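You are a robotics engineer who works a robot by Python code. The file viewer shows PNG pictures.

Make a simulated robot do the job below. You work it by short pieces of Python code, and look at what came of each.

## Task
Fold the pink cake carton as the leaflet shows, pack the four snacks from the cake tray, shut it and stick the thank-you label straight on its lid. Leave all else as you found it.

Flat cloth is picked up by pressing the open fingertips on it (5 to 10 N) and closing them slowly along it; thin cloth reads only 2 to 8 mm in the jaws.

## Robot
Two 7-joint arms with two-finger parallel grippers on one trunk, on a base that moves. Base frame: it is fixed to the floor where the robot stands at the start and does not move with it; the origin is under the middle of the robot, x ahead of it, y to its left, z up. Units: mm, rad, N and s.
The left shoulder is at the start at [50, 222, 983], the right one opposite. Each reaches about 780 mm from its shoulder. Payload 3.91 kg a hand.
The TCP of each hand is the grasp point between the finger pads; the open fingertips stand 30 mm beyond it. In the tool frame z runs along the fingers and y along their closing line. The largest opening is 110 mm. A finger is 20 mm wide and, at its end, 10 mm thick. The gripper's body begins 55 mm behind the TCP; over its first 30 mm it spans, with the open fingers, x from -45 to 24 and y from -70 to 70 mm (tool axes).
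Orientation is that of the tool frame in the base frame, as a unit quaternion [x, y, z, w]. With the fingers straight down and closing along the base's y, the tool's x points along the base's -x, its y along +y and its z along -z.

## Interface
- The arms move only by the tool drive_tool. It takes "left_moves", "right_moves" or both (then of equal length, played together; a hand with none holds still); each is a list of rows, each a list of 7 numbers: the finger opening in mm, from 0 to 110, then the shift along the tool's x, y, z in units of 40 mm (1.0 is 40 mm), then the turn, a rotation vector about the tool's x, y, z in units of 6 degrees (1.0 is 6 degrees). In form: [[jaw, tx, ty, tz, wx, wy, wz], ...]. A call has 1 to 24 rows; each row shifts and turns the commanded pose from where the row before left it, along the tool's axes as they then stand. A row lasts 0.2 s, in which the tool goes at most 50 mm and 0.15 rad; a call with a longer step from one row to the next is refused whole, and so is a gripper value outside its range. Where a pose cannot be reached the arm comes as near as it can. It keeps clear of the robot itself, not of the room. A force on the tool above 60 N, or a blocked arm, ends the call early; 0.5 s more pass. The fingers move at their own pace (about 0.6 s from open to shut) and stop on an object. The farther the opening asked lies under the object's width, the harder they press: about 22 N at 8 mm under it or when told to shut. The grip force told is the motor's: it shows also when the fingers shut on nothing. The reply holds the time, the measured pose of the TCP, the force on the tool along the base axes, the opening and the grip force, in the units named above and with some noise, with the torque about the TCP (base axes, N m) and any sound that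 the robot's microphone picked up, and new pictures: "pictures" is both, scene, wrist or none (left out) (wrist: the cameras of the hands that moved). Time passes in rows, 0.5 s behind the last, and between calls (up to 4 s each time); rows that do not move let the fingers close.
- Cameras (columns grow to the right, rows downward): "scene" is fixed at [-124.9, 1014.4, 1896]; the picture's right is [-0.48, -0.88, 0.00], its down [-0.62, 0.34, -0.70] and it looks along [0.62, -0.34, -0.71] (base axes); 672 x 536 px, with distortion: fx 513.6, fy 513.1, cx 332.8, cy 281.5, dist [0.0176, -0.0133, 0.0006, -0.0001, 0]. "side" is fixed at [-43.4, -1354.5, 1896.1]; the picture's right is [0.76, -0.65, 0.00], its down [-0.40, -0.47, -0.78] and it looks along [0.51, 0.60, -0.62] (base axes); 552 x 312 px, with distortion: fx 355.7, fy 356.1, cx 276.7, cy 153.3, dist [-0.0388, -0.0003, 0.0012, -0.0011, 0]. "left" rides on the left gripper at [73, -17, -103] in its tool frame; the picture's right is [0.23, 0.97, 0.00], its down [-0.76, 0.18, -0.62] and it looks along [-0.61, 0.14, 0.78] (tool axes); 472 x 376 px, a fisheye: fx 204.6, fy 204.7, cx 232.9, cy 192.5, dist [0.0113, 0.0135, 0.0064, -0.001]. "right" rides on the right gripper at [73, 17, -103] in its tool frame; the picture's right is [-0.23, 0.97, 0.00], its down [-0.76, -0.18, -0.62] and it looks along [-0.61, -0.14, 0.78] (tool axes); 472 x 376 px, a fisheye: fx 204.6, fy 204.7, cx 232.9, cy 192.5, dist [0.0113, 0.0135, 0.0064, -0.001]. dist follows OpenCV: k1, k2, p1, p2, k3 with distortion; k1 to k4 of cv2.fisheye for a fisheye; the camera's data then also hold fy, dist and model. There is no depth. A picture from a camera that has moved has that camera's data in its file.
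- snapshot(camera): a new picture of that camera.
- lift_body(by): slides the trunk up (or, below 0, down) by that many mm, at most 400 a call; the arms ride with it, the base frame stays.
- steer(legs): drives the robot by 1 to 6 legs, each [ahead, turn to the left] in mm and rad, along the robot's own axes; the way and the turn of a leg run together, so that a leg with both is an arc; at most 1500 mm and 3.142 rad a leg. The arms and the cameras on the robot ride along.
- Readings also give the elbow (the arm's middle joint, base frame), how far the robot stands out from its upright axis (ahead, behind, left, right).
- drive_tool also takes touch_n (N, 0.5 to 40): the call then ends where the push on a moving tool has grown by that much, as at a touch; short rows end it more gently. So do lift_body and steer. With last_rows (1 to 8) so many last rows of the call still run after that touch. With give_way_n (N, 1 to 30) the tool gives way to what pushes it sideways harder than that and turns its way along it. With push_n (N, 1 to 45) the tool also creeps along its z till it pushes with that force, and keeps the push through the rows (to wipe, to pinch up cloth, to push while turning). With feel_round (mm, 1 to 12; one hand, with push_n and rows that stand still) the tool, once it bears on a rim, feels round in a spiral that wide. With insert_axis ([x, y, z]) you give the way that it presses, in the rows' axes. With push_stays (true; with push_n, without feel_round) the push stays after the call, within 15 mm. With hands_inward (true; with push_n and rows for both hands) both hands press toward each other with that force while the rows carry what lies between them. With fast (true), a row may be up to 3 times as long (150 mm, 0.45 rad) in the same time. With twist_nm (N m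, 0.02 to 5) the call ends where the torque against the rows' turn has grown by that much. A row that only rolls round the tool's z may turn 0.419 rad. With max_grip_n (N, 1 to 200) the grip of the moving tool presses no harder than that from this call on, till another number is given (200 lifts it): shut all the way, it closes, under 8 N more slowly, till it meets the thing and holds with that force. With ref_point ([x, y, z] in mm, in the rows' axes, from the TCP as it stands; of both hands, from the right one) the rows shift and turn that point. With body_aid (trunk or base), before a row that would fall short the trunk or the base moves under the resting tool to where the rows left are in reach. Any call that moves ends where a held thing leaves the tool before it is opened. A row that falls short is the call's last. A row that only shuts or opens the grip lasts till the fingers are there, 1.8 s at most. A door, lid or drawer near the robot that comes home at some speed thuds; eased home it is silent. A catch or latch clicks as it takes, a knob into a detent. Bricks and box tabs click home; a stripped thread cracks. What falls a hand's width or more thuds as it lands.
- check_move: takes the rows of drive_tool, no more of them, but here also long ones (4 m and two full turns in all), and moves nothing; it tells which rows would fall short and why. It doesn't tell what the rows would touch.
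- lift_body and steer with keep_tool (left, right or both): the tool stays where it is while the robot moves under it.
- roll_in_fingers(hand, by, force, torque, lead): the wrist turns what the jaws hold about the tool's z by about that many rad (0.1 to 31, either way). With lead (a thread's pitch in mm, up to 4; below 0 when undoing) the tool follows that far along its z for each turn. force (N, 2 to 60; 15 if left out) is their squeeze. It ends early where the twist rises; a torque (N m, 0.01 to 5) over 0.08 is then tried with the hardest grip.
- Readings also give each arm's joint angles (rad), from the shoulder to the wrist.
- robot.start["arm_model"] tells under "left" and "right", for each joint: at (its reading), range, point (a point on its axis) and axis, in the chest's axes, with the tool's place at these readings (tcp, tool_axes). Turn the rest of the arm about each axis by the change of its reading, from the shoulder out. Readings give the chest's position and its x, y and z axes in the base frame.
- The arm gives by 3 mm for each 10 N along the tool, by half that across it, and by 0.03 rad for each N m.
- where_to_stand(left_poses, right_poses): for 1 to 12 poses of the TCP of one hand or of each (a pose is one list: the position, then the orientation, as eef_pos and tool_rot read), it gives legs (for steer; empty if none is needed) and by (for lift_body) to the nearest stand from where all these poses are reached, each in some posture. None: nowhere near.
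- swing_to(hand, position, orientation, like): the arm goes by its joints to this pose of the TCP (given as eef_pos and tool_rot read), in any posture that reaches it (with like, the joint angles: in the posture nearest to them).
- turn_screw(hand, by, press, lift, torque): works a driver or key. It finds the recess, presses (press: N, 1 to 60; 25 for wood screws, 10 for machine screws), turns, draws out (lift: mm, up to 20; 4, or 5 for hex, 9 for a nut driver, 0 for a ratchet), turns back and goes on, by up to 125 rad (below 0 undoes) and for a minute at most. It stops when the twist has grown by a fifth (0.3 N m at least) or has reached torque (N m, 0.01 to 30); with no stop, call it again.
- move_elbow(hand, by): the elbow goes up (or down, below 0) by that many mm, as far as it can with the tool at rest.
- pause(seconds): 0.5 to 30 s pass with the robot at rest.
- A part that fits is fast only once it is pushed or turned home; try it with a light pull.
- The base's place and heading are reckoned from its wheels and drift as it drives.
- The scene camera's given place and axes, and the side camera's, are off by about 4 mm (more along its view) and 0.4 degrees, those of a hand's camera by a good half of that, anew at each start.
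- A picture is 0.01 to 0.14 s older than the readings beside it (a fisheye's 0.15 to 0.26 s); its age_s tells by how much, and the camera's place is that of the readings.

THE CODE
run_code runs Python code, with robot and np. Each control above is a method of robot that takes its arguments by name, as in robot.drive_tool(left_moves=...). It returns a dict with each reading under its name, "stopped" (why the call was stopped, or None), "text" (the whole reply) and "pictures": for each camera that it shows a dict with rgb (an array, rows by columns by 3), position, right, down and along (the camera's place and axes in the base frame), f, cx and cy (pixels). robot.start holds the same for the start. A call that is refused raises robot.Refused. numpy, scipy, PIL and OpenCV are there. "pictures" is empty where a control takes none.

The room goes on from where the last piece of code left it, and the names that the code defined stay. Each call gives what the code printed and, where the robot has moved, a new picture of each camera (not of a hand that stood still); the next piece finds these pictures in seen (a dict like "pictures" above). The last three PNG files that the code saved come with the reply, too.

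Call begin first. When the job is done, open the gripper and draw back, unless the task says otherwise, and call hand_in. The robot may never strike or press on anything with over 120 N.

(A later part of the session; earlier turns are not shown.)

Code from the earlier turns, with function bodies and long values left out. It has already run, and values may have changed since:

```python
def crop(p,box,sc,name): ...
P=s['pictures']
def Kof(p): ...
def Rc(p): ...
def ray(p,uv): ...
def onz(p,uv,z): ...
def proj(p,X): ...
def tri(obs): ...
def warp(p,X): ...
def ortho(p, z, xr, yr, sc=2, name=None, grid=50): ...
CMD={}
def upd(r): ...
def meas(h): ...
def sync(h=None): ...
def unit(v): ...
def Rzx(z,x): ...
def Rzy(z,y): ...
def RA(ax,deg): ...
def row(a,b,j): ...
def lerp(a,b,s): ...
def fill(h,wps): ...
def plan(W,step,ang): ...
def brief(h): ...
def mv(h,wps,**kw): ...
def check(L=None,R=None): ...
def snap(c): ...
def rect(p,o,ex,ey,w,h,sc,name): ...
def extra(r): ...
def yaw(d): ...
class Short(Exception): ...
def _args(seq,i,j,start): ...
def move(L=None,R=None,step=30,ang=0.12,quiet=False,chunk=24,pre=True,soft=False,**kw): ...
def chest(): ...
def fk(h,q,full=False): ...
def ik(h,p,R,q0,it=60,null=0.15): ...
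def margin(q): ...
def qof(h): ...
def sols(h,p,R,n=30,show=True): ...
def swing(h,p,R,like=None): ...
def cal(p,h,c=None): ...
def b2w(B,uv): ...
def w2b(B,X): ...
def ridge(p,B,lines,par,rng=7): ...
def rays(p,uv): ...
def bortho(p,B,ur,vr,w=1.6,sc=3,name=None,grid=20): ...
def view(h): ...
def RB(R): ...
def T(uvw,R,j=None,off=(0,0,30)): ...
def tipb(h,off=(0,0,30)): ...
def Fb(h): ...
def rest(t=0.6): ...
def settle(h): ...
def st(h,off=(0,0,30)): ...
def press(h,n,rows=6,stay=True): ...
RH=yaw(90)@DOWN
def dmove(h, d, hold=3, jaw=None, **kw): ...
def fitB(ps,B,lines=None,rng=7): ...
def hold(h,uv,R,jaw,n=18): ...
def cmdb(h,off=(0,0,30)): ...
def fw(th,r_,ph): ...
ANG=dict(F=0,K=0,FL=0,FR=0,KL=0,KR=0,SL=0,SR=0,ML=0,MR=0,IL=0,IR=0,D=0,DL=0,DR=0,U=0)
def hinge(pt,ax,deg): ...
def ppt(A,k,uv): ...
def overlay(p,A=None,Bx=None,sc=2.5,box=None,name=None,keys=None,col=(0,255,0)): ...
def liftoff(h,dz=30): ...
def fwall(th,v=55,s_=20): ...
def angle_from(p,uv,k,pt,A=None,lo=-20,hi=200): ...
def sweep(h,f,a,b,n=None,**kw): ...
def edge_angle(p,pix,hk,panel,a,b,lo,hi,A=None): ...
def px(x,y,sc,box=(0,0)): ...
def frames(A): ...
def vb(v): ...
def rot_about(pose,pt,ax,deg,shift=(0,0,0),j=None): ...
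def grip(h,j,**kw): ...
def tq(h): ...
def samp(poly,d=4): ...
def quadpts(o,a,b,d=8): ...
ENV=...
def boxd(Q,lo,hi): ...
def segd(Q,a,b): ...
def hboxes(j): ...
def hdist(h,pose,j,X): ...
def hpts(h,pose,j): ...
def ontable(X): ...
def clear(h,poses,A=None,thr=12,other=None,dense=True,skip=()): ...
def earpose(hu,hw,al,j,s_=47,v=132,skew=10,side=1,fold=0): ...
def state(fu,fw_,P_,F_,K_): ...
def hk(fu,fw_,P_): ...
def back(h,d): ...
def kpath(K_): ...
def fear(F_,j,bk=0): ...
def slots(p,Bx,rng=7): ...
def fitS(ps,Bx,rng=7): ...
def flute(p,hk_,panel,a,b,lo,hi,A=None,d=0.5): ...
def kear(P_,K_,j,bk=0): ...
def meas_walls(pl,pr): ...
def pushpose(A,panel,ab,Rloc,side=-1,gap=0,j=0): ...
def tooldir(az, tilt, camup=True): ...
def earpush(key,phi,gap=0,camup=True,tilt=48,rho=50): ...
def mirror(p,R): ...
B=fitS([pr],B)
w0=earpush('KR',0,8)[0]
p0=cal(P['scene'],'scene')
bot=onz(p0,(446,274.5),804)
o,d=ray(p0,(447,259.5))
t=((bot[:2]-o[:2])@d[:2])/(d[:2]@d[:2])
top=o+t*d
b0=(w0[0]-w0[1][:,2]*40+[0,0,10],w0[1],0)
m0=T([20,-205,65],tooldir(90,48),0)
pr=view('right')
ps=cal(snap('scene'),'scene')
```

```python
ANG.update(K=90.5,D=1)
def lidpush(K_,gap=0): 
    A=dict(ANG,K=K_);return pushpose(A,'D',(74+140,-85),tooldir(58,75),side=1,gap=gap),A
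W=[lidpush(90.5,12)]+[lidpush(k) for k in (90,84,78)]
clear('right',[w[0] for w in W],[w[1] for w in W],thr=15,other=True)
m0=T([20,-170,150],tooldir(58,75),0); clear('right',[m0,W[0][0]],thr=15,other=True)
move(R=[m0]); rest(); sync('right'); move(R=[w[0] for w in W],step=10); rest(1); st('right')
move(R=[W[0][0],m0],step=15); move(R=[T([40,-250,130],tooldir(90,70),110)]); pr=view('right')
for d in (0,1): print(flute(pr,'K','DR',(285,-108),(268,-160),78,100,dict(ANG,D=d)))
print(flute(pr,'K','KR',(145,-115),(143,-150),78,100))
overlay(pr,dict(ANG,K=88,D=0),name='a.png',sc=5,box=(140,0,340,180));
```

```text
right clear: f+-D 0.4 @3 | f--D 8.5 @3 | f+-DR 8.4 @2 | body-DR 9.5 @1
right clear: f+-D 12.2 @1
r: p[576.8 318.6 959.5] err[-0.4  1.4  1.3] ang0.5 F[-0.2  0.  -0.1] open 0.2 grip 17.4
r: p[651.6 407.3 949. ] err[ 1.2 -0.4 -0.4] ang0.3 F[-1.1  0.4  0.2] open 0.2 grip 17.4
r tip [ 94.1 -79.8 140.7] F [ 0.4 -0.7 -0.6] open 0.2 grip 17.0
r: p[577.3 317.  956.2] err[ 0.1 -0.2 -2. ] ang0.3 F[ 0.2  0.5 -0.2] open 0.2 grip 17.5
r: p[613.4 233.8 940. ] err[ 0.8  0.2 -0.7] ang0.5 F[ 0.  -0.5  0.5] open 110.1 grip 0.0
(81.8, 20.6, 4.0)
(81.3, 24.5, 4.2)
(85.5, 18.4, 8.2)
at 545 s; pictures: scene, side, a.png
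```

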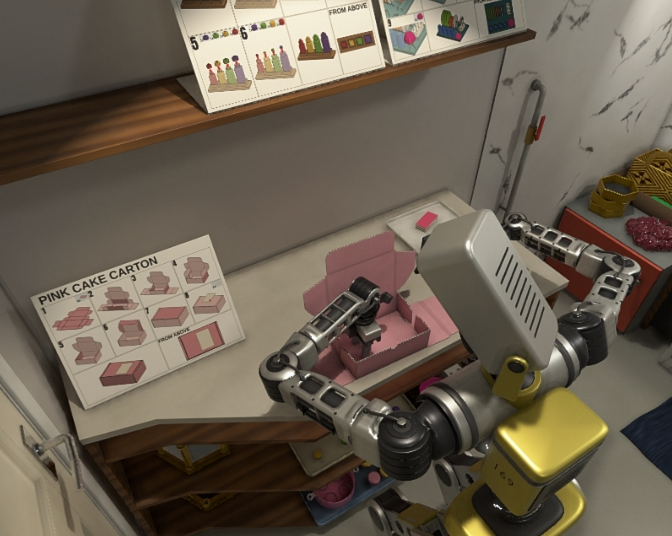

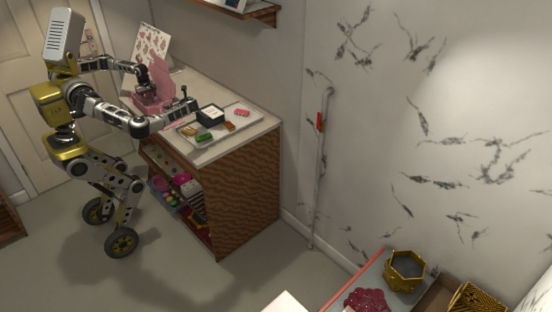

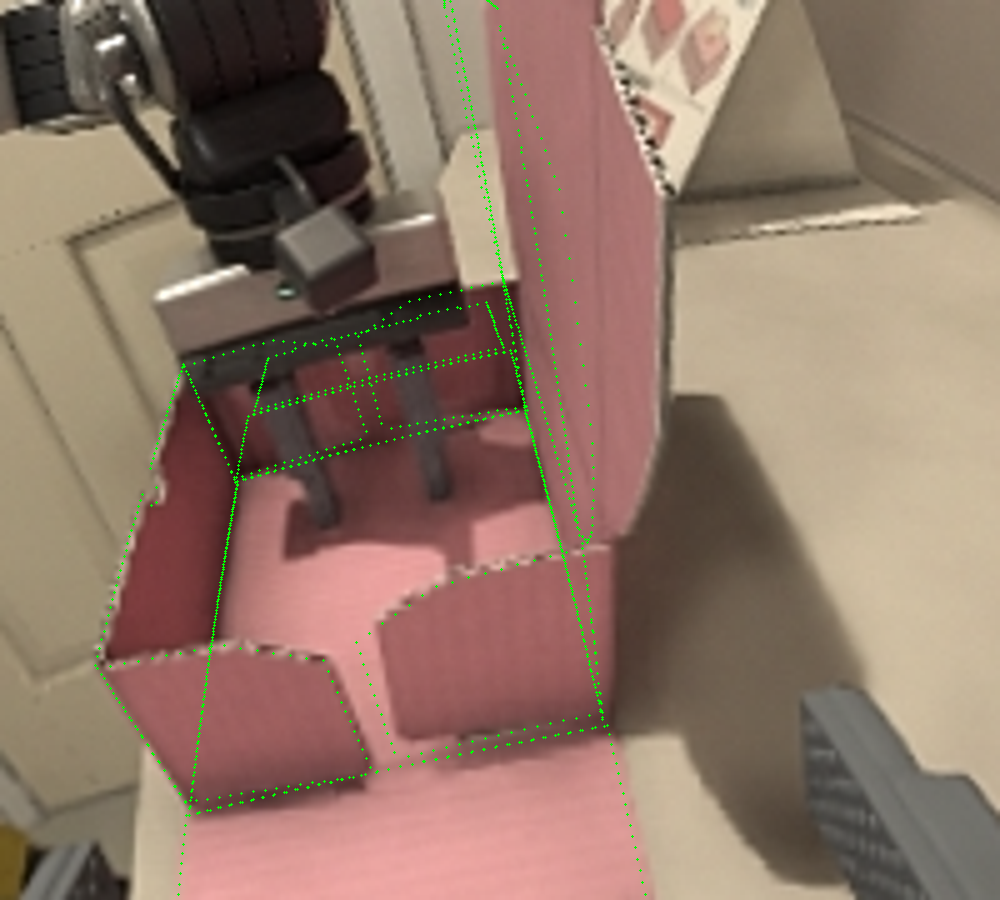

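```python
ANG.update(K=82,D=0)
VIEWR=T([40,-250,130],tooldir(90,70),110)
def measK():
    pr=view('right'); print('K',flute(pr,'K','DR',(285,-108),(268,-160),76,100,dict(ANG,D=0)),'F',flute(pr,'F','F',(-146.5,-20),(-146.5,-105),75,105)); return pr
rest(10); measK()
Re=tooldir(90,35)
def earpress(t):
    move(R=[T([30,-118,100],Re,0)],quiet=True); rest(); sync('right')
    move(R=[T([30,-110,85],Re,0)],quiet=True,step=10)
    for w in (76,72,69,67,65):
        move(R=[T([30,-110,w],Re,0)]+[(None,None)]*3,quiet=True,step=3); st('right')
        if Fb('right')[2]>4: break
    rest(t); pr=view('right')
    move(R=[T([30,-115,100],Re,0),VIEWR],quiet=True); return pr
clear('right',[T([30,-118,100],Re,0),T([30,-110,65],Re,0)],other=True)
pr=earpress(0.5); overlay(pr,dict(ANG,K=92),name='a.png',sc=3,box=(60,0,440,230),keys=['K','KR','base','D']); measK();
```

```text
K (81.8, 20.6, 4.6) F (90.3, 10.1, 1.5)
right clear: body-DR 6.4 @1 | f+-KR -4.6 @1 | f--KR -4.8 @1
r tip [  28.8 -110.1   76.6] F [0.1 0.4 0.6] open 0.2 grip 17.5
r tip [  29.3 -110.7   75.3] F [-2.2  0.1  3.6] open 0.2 grip 18.0
r tip [  29.  -109.8   73.6] F [-5.  -1.1  7.3] open 0.2 grip 17.3
K (82.0, 22.1, 4.8) F (90.7, 8.8, 1.5)
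at 567 s; pictures: scene, side, a.png
```

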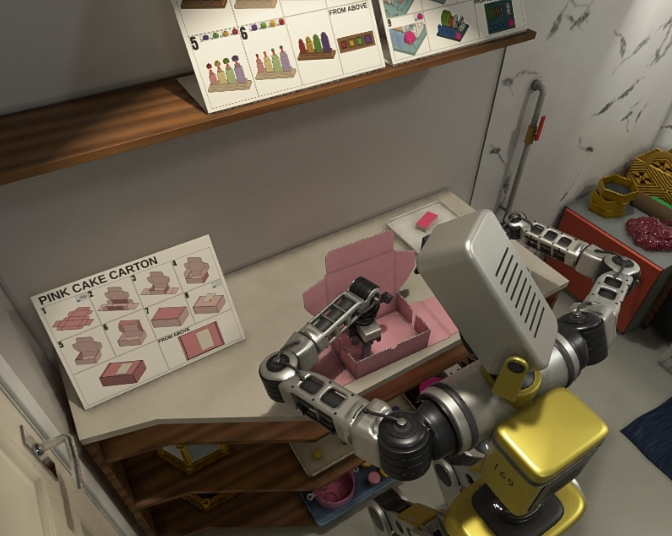

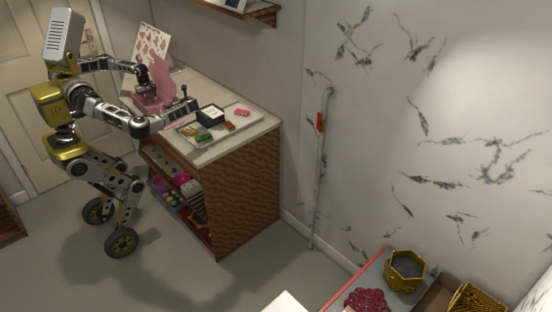

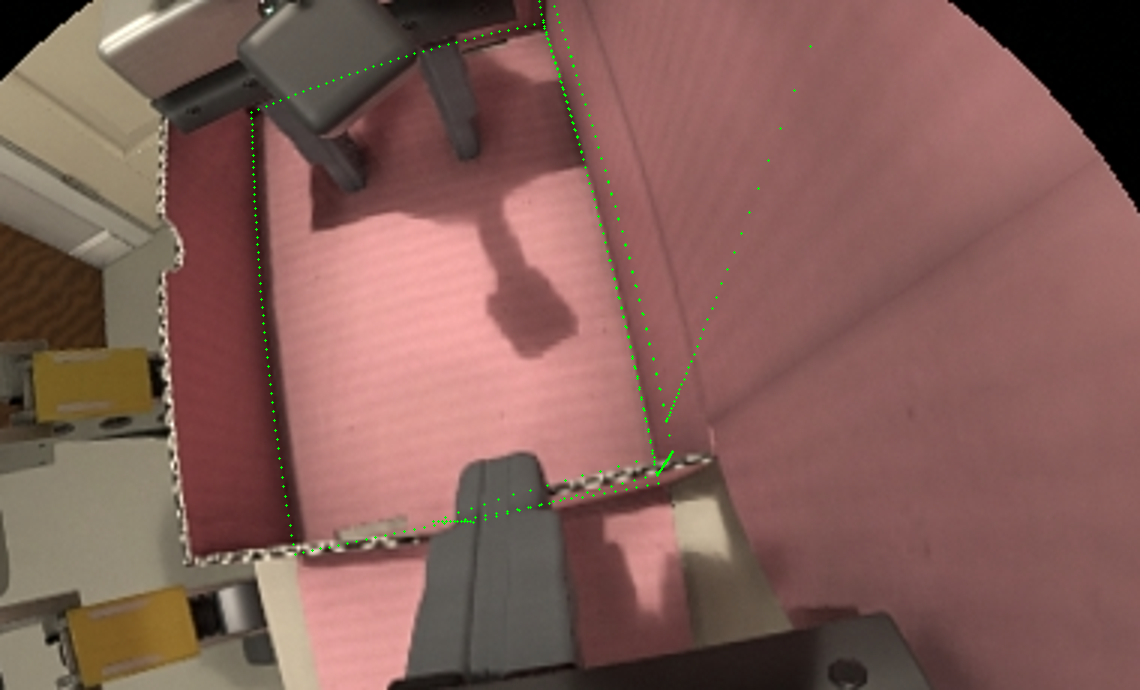

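```python
def kpush(K_,gap=0):
    A=dict(ANG,K=K_);return pushpose(A,'K',(74+60,-97),tooldir(122,65),gap=gap),A
W=[kpush(82,12)]+[kpush(k) for k in (82,86,90,93)]
clear('right',[w[0] for w in W],[w[1] for w in W],thr=15,other=True)
b0=(W[0][0][0]-W[0][0][1][:,2]*40,W[0][0][1],0); m0=T([80,-205,95],tooldir(105,68),0)
clear('right',[m0,b0,W[0][0]],thr=15,other=True); check(R=[m0,b0,W[0][0]])
def kp(to,t):
    move(R=[m0,b0],quiet=True); rest(); sync('right'); move(R=[W[0][0]]+[kpush(k)[0] for k in (82,86,90,to)],step=10,quiet=True); rest(t); st('right')
    ps=cal(snap('scene'),'scene'); pl=view('left')
    move(R=[W[0][0],b0,m0,VIEWR],quiet=True); measK(); return ps,pl
ps,pl=kp(93,1); overlay(ps,dict(ANG,K=92),name='b.png',sc=4,box=(280,220,480,410));
```

```text
right clear: f--K 0.4 @1 | f+-K 8.8 @3 | f+-D 13.7 @1 | f--D 8.7 @4 | f--KR 6.1 @1 | f--DR 10.4 @4
right clear: f--K 12.0 @2
right hand would fall short: row 2, 3 (row 2: joint 6 at its end (1 is at the shoulder); short by 25.0 mm and 0.07 rad; the last pose is in reach with the trunk moved by -50.0 mm; with body_aid the robot looks for a place from which the rows are in reach)
Traceback (most recent call last):
  File "code65", line 12, in <module>
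    ps,pl=kp(93,1); overlay(ps,dict(ANG,K=92),name='b.png',sc=4,box=(280,220,480,410));
          ~~^^^^^^
  File "code65", line 9, in kp
    move(R=[m0,b0],quiet=True); rest(); sync('right'); move(R=[W[0][0]]+[kpush(k)[0] for k in (82,86,90,to)],step=10,quiet=True); rest(t); st('right')
    ~~~~^^^^^^^^^^^^^^^^^^^^^^
  File "code12", line 17, in move
    if 'every row is in reach' not in c: raise Short('precheck: '+c)
                                         ^^^^^^^^^^^^^^^^^^^^^^^^^^^
Short: precheck: right hand would fall short: row 7 (row 7: joint 6 at its end (1 is at the shoulder); short by 24.0 mm and 0.07 rad; no clear posture reaches the last pose from here; it does with the base 100.0 mm ahead and 0.0 to the left; it does with the tool turned by [0.122, -0.192, -0.471] rad about the base axes; with body_aid the robot looks for a place from which the rows are in reach)
at 567 s; pictures: scene, side
```

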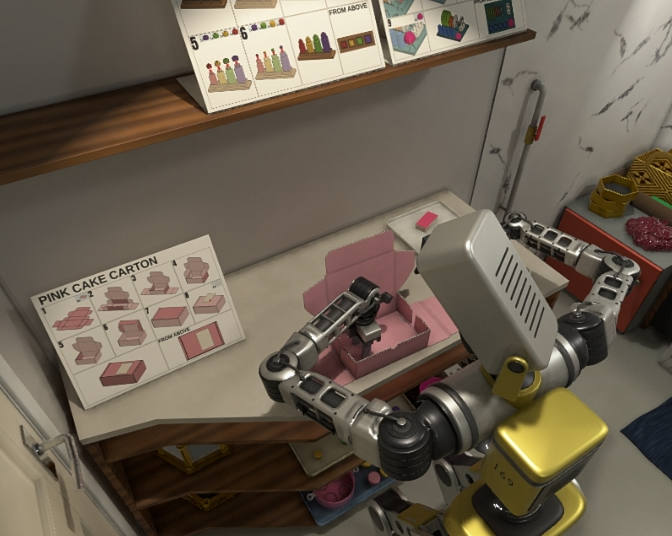

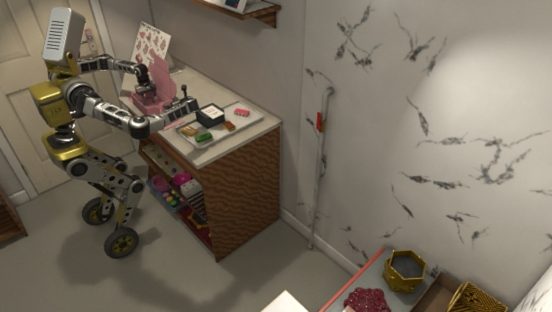

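```python
def kpush(K_,gap=0):
    A=dict(ANG,K=K_);return pushpose(A,'K',(74+58,-99),tooldir(104,70),gap=gap),A
W=[kpush(82,10)]+[kpush(k) for k in (82,86,90,93)]
clear('right',[w[0] for w in W],[w[1] for w in W],thr=15,other=True)
b0=(W[0][0][0]-W[0][0][1][:,2]*40,W[0][0][1],0); m0=T([75,-190,92],tooldir(98,70),0)
clear('right',[m0,b0,W[0][0]],thr=15,other=True); check(R=[m0,b0,W[0][0]])
```

```text
right clear: f--K 0.3 @4 | f--KR 2.2 @1 | wrist-disp -0.4 @0 | f+-K 9.7 @1 | f+-D 12.5 @4 | f--D 5.4 @4 | f+-KR 12.0 @1 | f--DR 7.2 @4 | f+-DR 13.7 @4
right clear: wrist-disp -0.4 @2 | f--K 10.0 @2 | f--KR 11.9 @2
every row is in reach
at 567 s; pictures: scene, side
```

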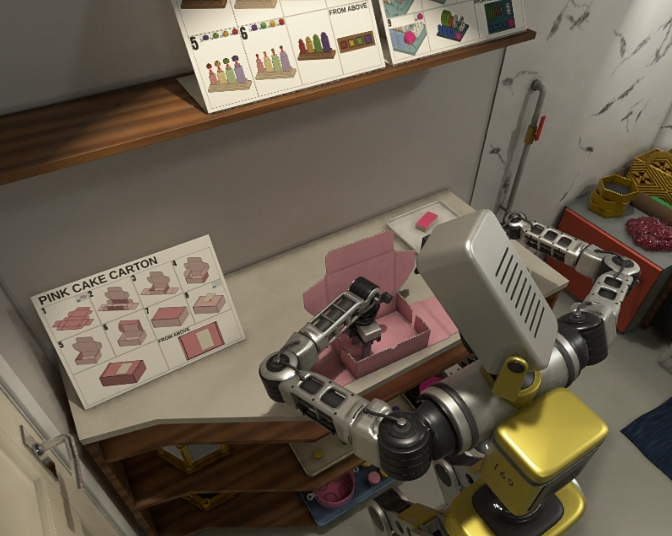

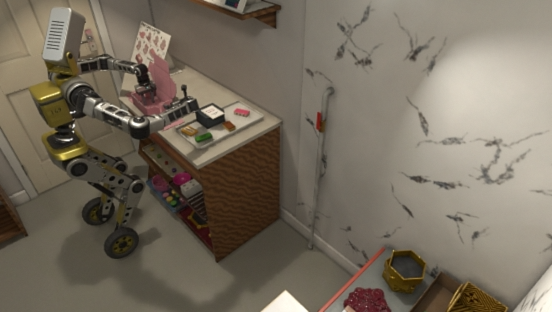

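```python
def kpush(K_,gap=0):
    A=dict(ANG,K=K_);return pushpose(A,'DR',(74+150,-132),tooldir(98,75),gap=gap),A
W=[kpush(82,10)]+[kpush(k) for k in (82,86,90,97)]
clear('right',[w[0] for w in W],[w[1] for w in W],thr=15,other=True)
b0=(W[0][0][0]-W[0][0][1][:,2]*55,W[0][0][1],0); m0=T([80,-215,160],tooldir(95,73),0)
clear('right',[m0,b0,W[0][0]],thr=15,other=True); check(R=[m0,b0,W[0][0]])
ps,pl=kp(97,1); overlay(pl,dict(ANG,K=92),name='b.png',sc=2,keys=['K','base','F']);
```

```text
right clear: f--DR -0.8 @1 | f+-DR 9.8 @1
right clear: f--DR 9.1 @2
every row is in reach
r tip [  66.1 -130.8  156.2] F [ 1.8 -0.5 -1.2] open 0.0 grip 17.6
K (92.5, 20.3, 9.3) F (90.2, 7.4, 1.4)
at 576 s; pictures: scene, side, b.png
```

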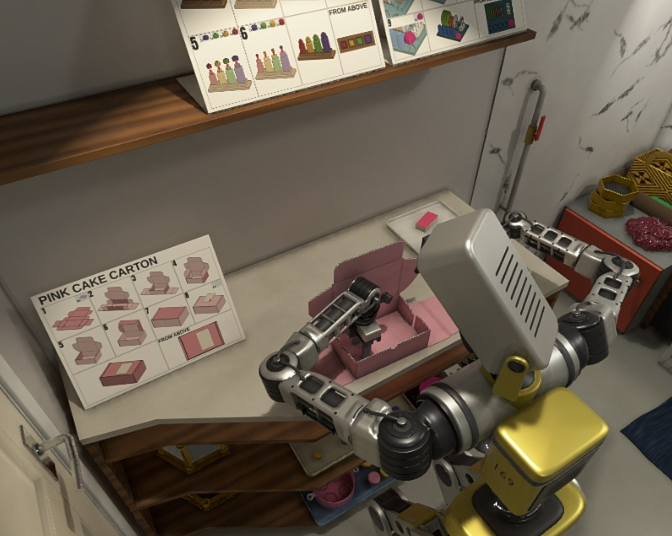

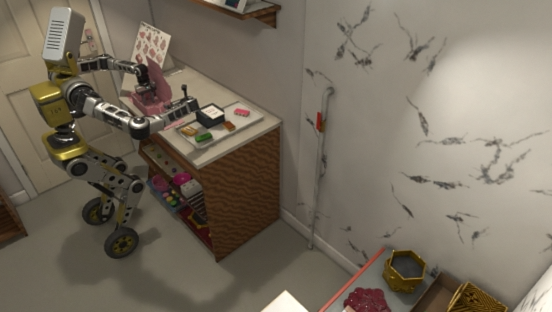

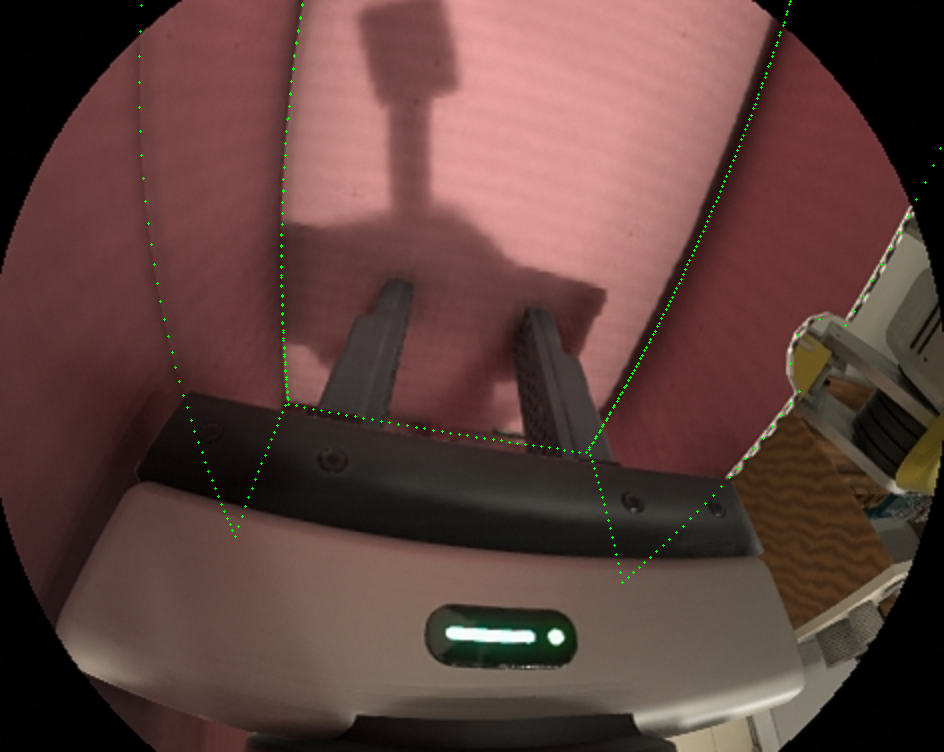

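```python
ANG.update(K=91.5,D=1)
m0=T([20,-170,150],tooldir(58,75),0)
def lp(to):
    move(R=[m0],quiet=True); rest(); sync('right'); move(R=[lidpush(91.5,12)[0],lidpush(91.5,3)[0]],step=10,quiet=True); move(R=[lidpush(to)[0]],step=2,quiet=True); rest(1); st('right')
    move(R=[lidpush(91.5,12)[0],m0],step=15,quiet=True); move(R=[VIEWR],quiet=True); return measK()
pr=lp(87); overlay(pr,dict(ANG,K=88,D=0),name='a.png',sc=5,box=(140,0,340,180));
```

```text
r tip [ 69.6 -79.3 133.1] F [-0.1 -1.  -0.6] open 0.1 grip 16.6
K (87.1, 23.3, 9.3) F (90.2, 8.7, 1.5)
at 589 s; pictures: scene, side, a.png
```

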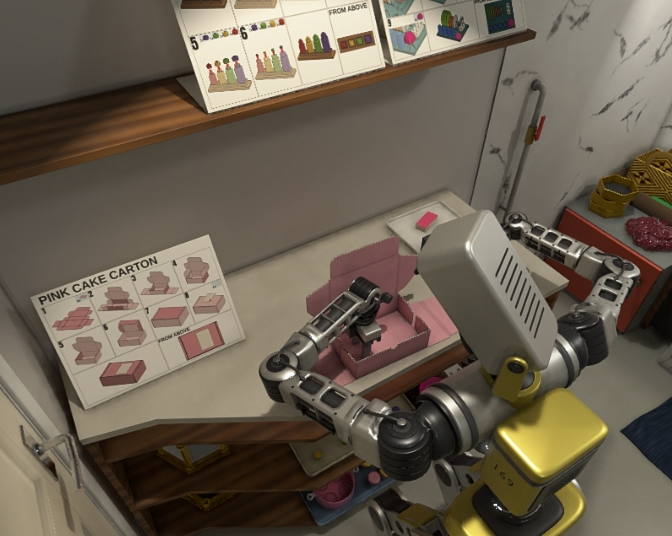

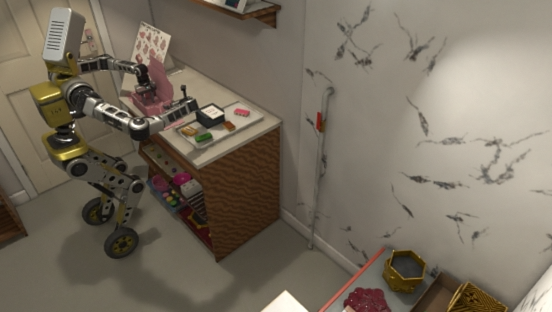

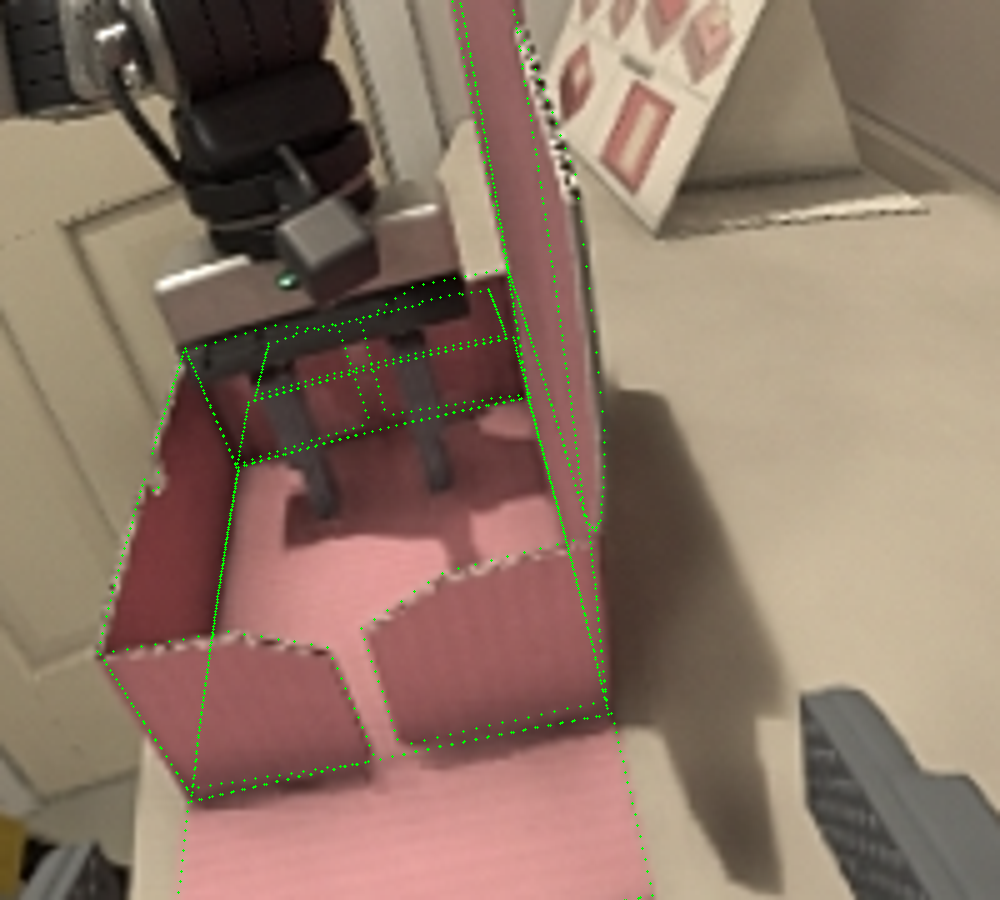

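```python
ANG.update(K=87.3,D=0,F=89)
liftoff('left',110)
RG=RA([0,1,0],-1.5)@RH
move(L=[T([-76,50,100],RG,30)]); rest(); sync('left')
clear('left',[T([-75,50,30],RG,30)],thr=10); move(L=[T([-75,50,30],RG,30)],step=12); grip('left',0)
GL=CMD['left']
def rollA(a,s_):
    G=hinge((0,113*s_),(-s_,0,0),a); A=dict(ANG,G=G); A['SL' if s_>0 else 'SR']=max(a,A['SL' if s_>0 else 'SR']); return A
move(L=[rot_about(GL,(0,113,1),(-1,0,0),a) for a in (3,6,9,12,14)],step=8); rest(1); print(tq('left'))
A=rollA(14,1);A['SR']=-2
pr=view('right'); ps=cal(snap('scene'),'scene'); overlay(pr,A,name='a.png',sc=4,box=(100,0,400,240)); overlay(ps,A,name='b.png',sc=4,box=(260,220,480,410));
```

```text
l: p[495.3 563.2 929.5] err[-0.1  1.6 -0.9] ang0.4 F[-0.1  0.6  0.8] open 29.9 grip 0.1
left clear: ok
l: p[495.3 562.1 860.3] err[-1.1  0.5 -0.1] ang0.3 F[ 0.2 -0.5  0.1] open 29.9 grip 0.1
l tip [-76.2  50.1  31.2] F [ 0.2 -0.6  1.9] open 2.7 grip 22.1
l: p[494.8 578.2 874.6] err[-1.5  0.4  0.7] ang0.8 F[0.2 0.9 0.2] open 2.7 grip 22.1
[0.16, -0.04, 0.0]
at 598 s; pictures: scene, left, side, a.png, b.png
```

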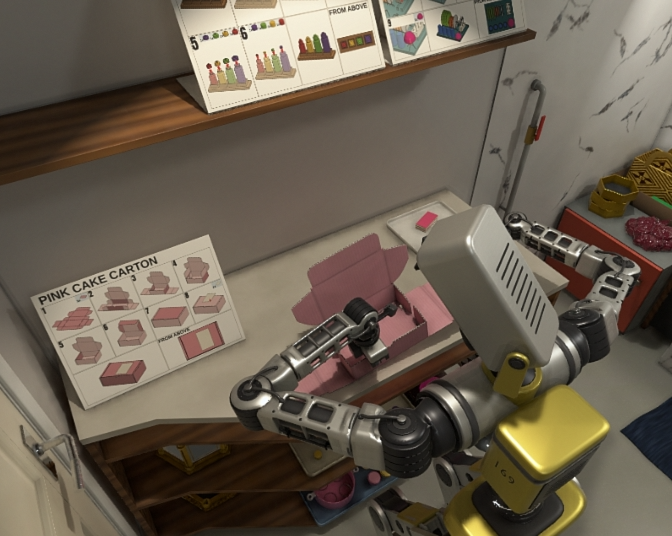

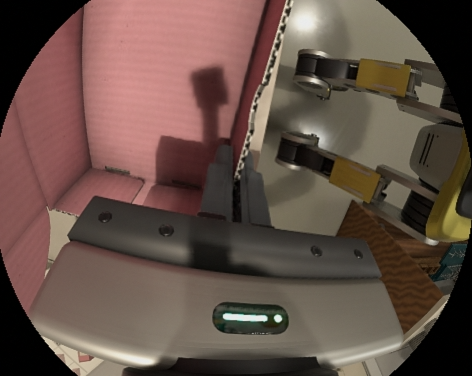

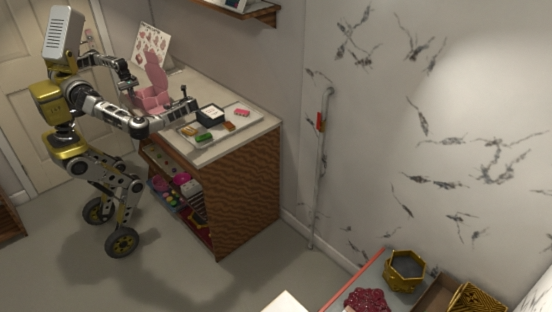

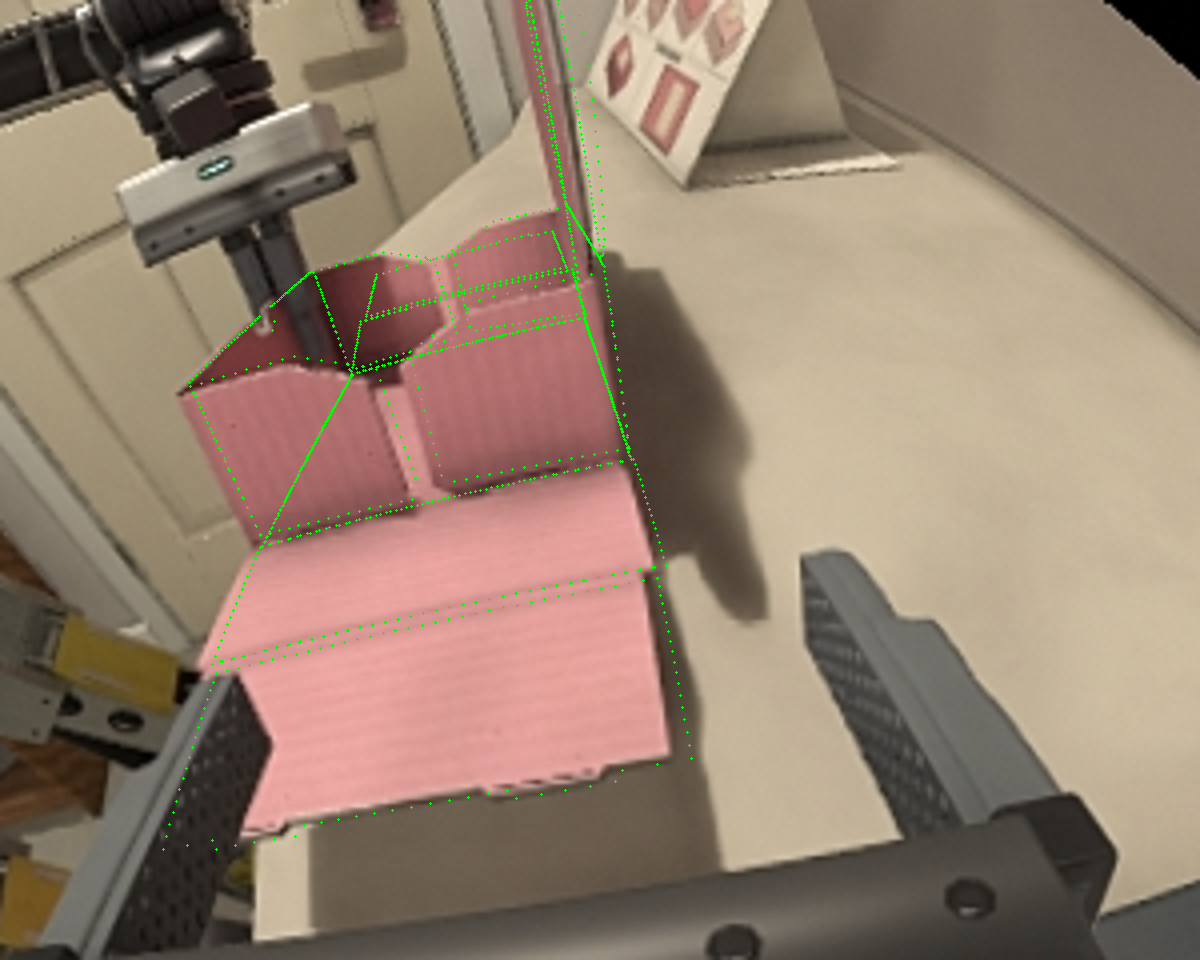

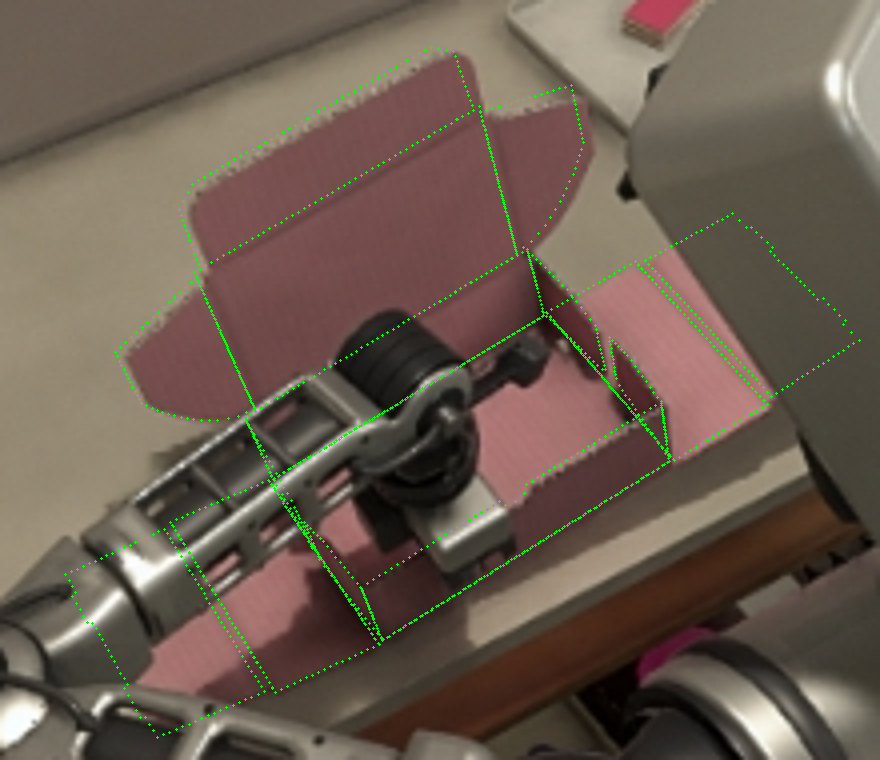

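```python
def sidepush(c,S,psi=None,r_=45,gap=0,tilt=55,u=-15):
    s_=1 if c=='L' else -1; psi=20*min(1,S/30) if psi is None else psi
    A=dict(ANG);A['S'+c]=S;A['M'+c]=A['I'+c]=psi/2
    return pushpose(A,'I'+c,(u,s_*(193+r_)),tooldir(-90*s_,tilt),gap=gap),A
Rp=tooldir(90,55)
wr=[T([-15,-300,110],Rp,0),T([-15,-292,50],Rp,0),T([-15,-235,42],Rp,0)]
clear('right',wr,A,thr=30,other=True)
Ss=list(np.arange(20,89,6));W=[sidepush('R',x) for x in Ss]
print([w2b(B,w[0][0]+w[0][1][:,2]*30).round().tolist() for w in W[::3]])
clear('right',[w[0] for w in W],[w[1] for w in W],thr=15,other=(GL[0],GL[1],0)); check(R=wr+[w[0] for w in W])
```

```text
right clear: f+-IR 15.4 @2 | f--IR 14.3 @2
[[-15.0, -231.0, 45.0], [-15.0, -205.0, 81.0], [-15.0, -174.0, 103.0], [-15.0, -137.0, 115.0]]
right clear: f+-IR -0.3 @0 | f--IR -0.4 @0
every row is in reach
at 598 s; pictures: scene, side
```

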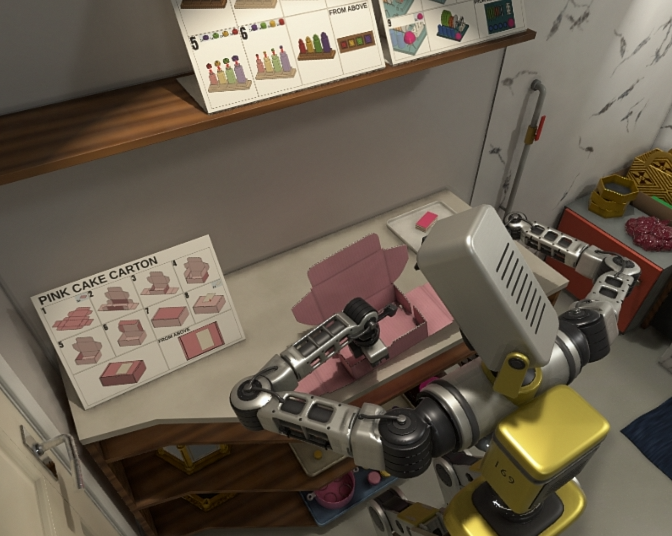

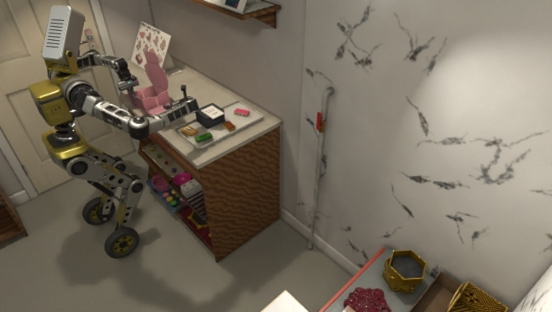

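```python
move(R=wr[:1]); rest(); sync('right'); move(R=wr[1:],step=15)
move(L=[rot_about(GL,(0,113,1),(-1,0,0),a) for a in (12,9,6,3,0)],step=8); st('left')
move(R=[w[0] for w in W[:8]],step=10); rest(1); st('right'); st('left')
pr=view('right'); ps=cal(snap('scene'),'scene'); A=W[7][1]
overlay(pr,A,name='a.png',sc=3,box=(40,0,440,240)); overlay(ps,A,name='b.png',sc=4,box=(260,220,480,410));
```

```text
r: p[557.9 188.6 924.8] err[ 0.2  1.4 -2.8] ang0.4 F[ 0.3 -0.3  0.1] open 0.0 grip 17.5
r: p[557.3 250.8 862. ] err[-0.3 -1.4  2.4] ang0.4 F[0.1 0.5 0.7] open 0.0 grip 17.3
l: p[495.7 563.4 862.1] err[-0.7  1.8  1.7] ang0.2 F[0.1 0.1 0.5] open 2.7 grip 22.1
l tip [-75.6  51.7  31.7] F [0.1 0.1 0.5] open 2.7 grip 22.1
r: p[555.1 323.2 929.7] err[-2.4 -1.7  3.4] ang0.4 F[-0.2  0.3 -0.8] open 0.0 grip 17.3
r tip [ -17.6 -164.2  111.9] F [ 0.3 -1.2  0.4] open 0.0 grip 17.4
l tip [-75.5  51.4  31.7] F [-0.1  0.6  0.5] open 2.7 grip 22.3
at 609 s; pictures: scene, right, left, side, a.png, b.png
```

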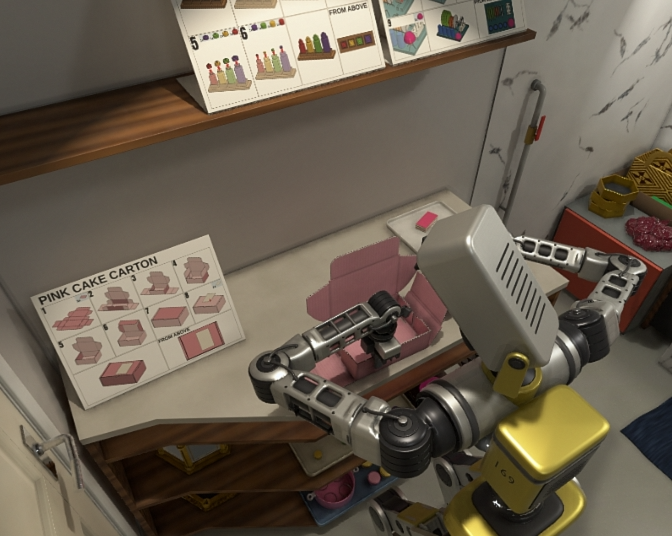

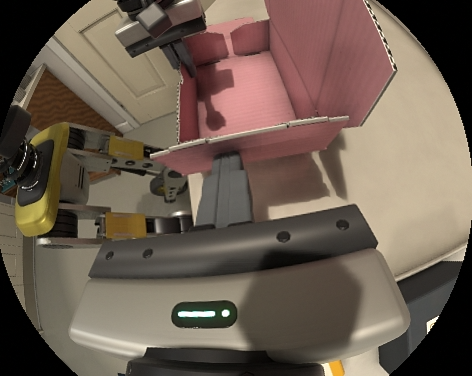

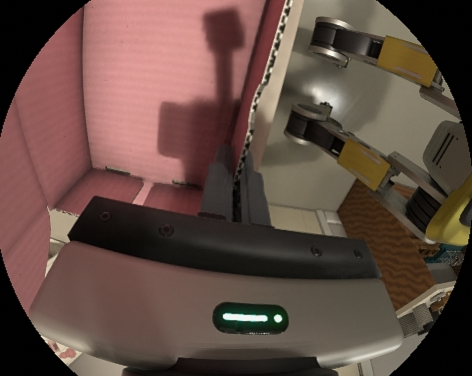

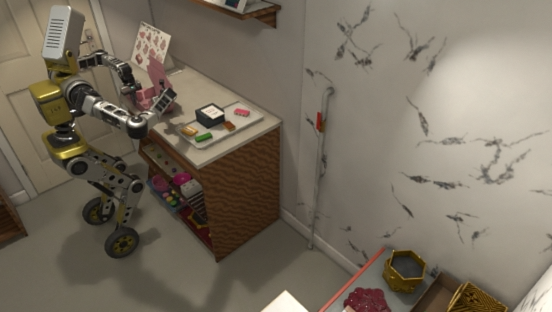

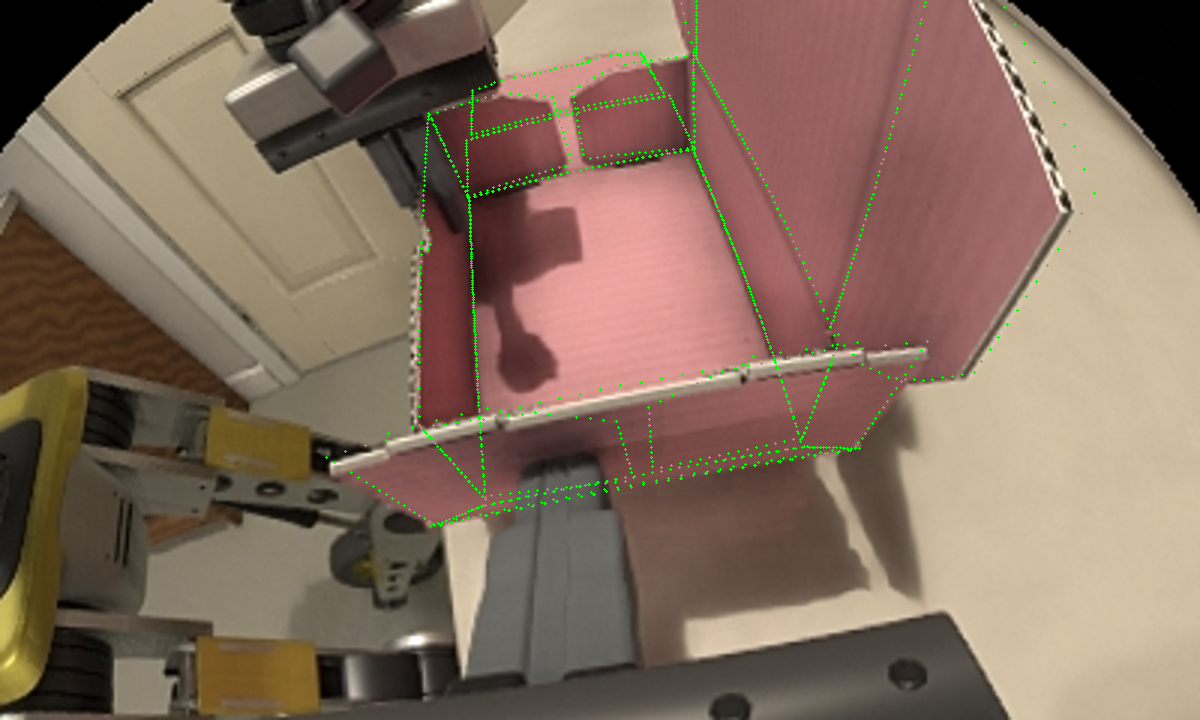

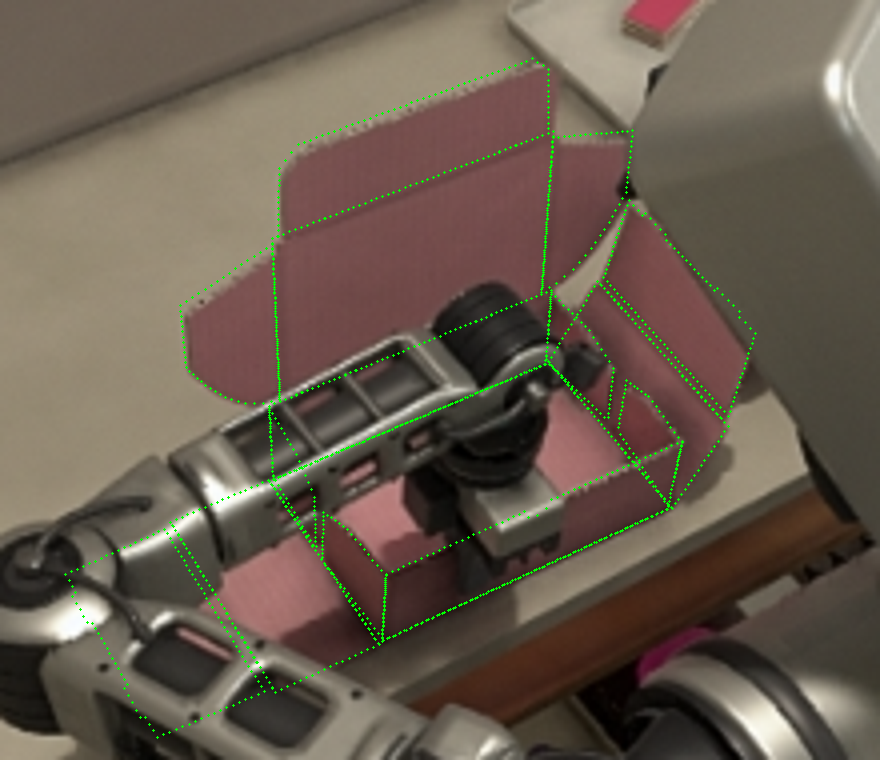

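```python
ANG.update(K=88.5)
move(R=[sidepush('R',x)[0] for x in (68,74,80,85,90)],step=8); rest(1); st('right'); st('left')
pr=view('right'); A=sidepush('R',90)[1]; overlay(pr,A,name='a.png',sc=3,box=(40,0,440,240))
move(R=[sidepush('R',x)[0] for x in (80,70,60,50,42)],step=12); move(R=[T([-10,-250,130],tooldir(90,55),0)])
pr=view('right'); ps=cal(snap('scene'),'scene'); ANG.update(SR=64,MR=3,IR=3)
overlay(pr,name='b.png',sc=3,box=(40,0,440,240)); overlay(ps,name='c.png',sc=4,box=(260,220,480,410));
```

```text
r: p[556.  382.7 936.3] err[-1.4 -1.7  2.3] ang0.4 F[-0.4 -0.7 -0.6] open 0.0 grip 17.0
r tip [ -16.3 -104.5  118.8] F [-0.3 -1.2 -0.2] open 0.0 grip 17.7
l tip [-75.4  51.7  31.7] F [ 0.1  1.7 -0.4] open 2.7 grip 22.2
r: p[556.4 286.2 905.9] err[-1.2 -1.8  1.6] ang0.4 F[-0.3  0.3 -0.5] open 0.0 grip 17.6
r: p[562.1 235.  950. ] err[-0.5 -2.2  2.4] ang0.3 F[-0.5 -1.2 -0.4] open 0.0 grip 17.1
at 617 s; pictures: scene, right, side, a.png, b.png, c.png
```

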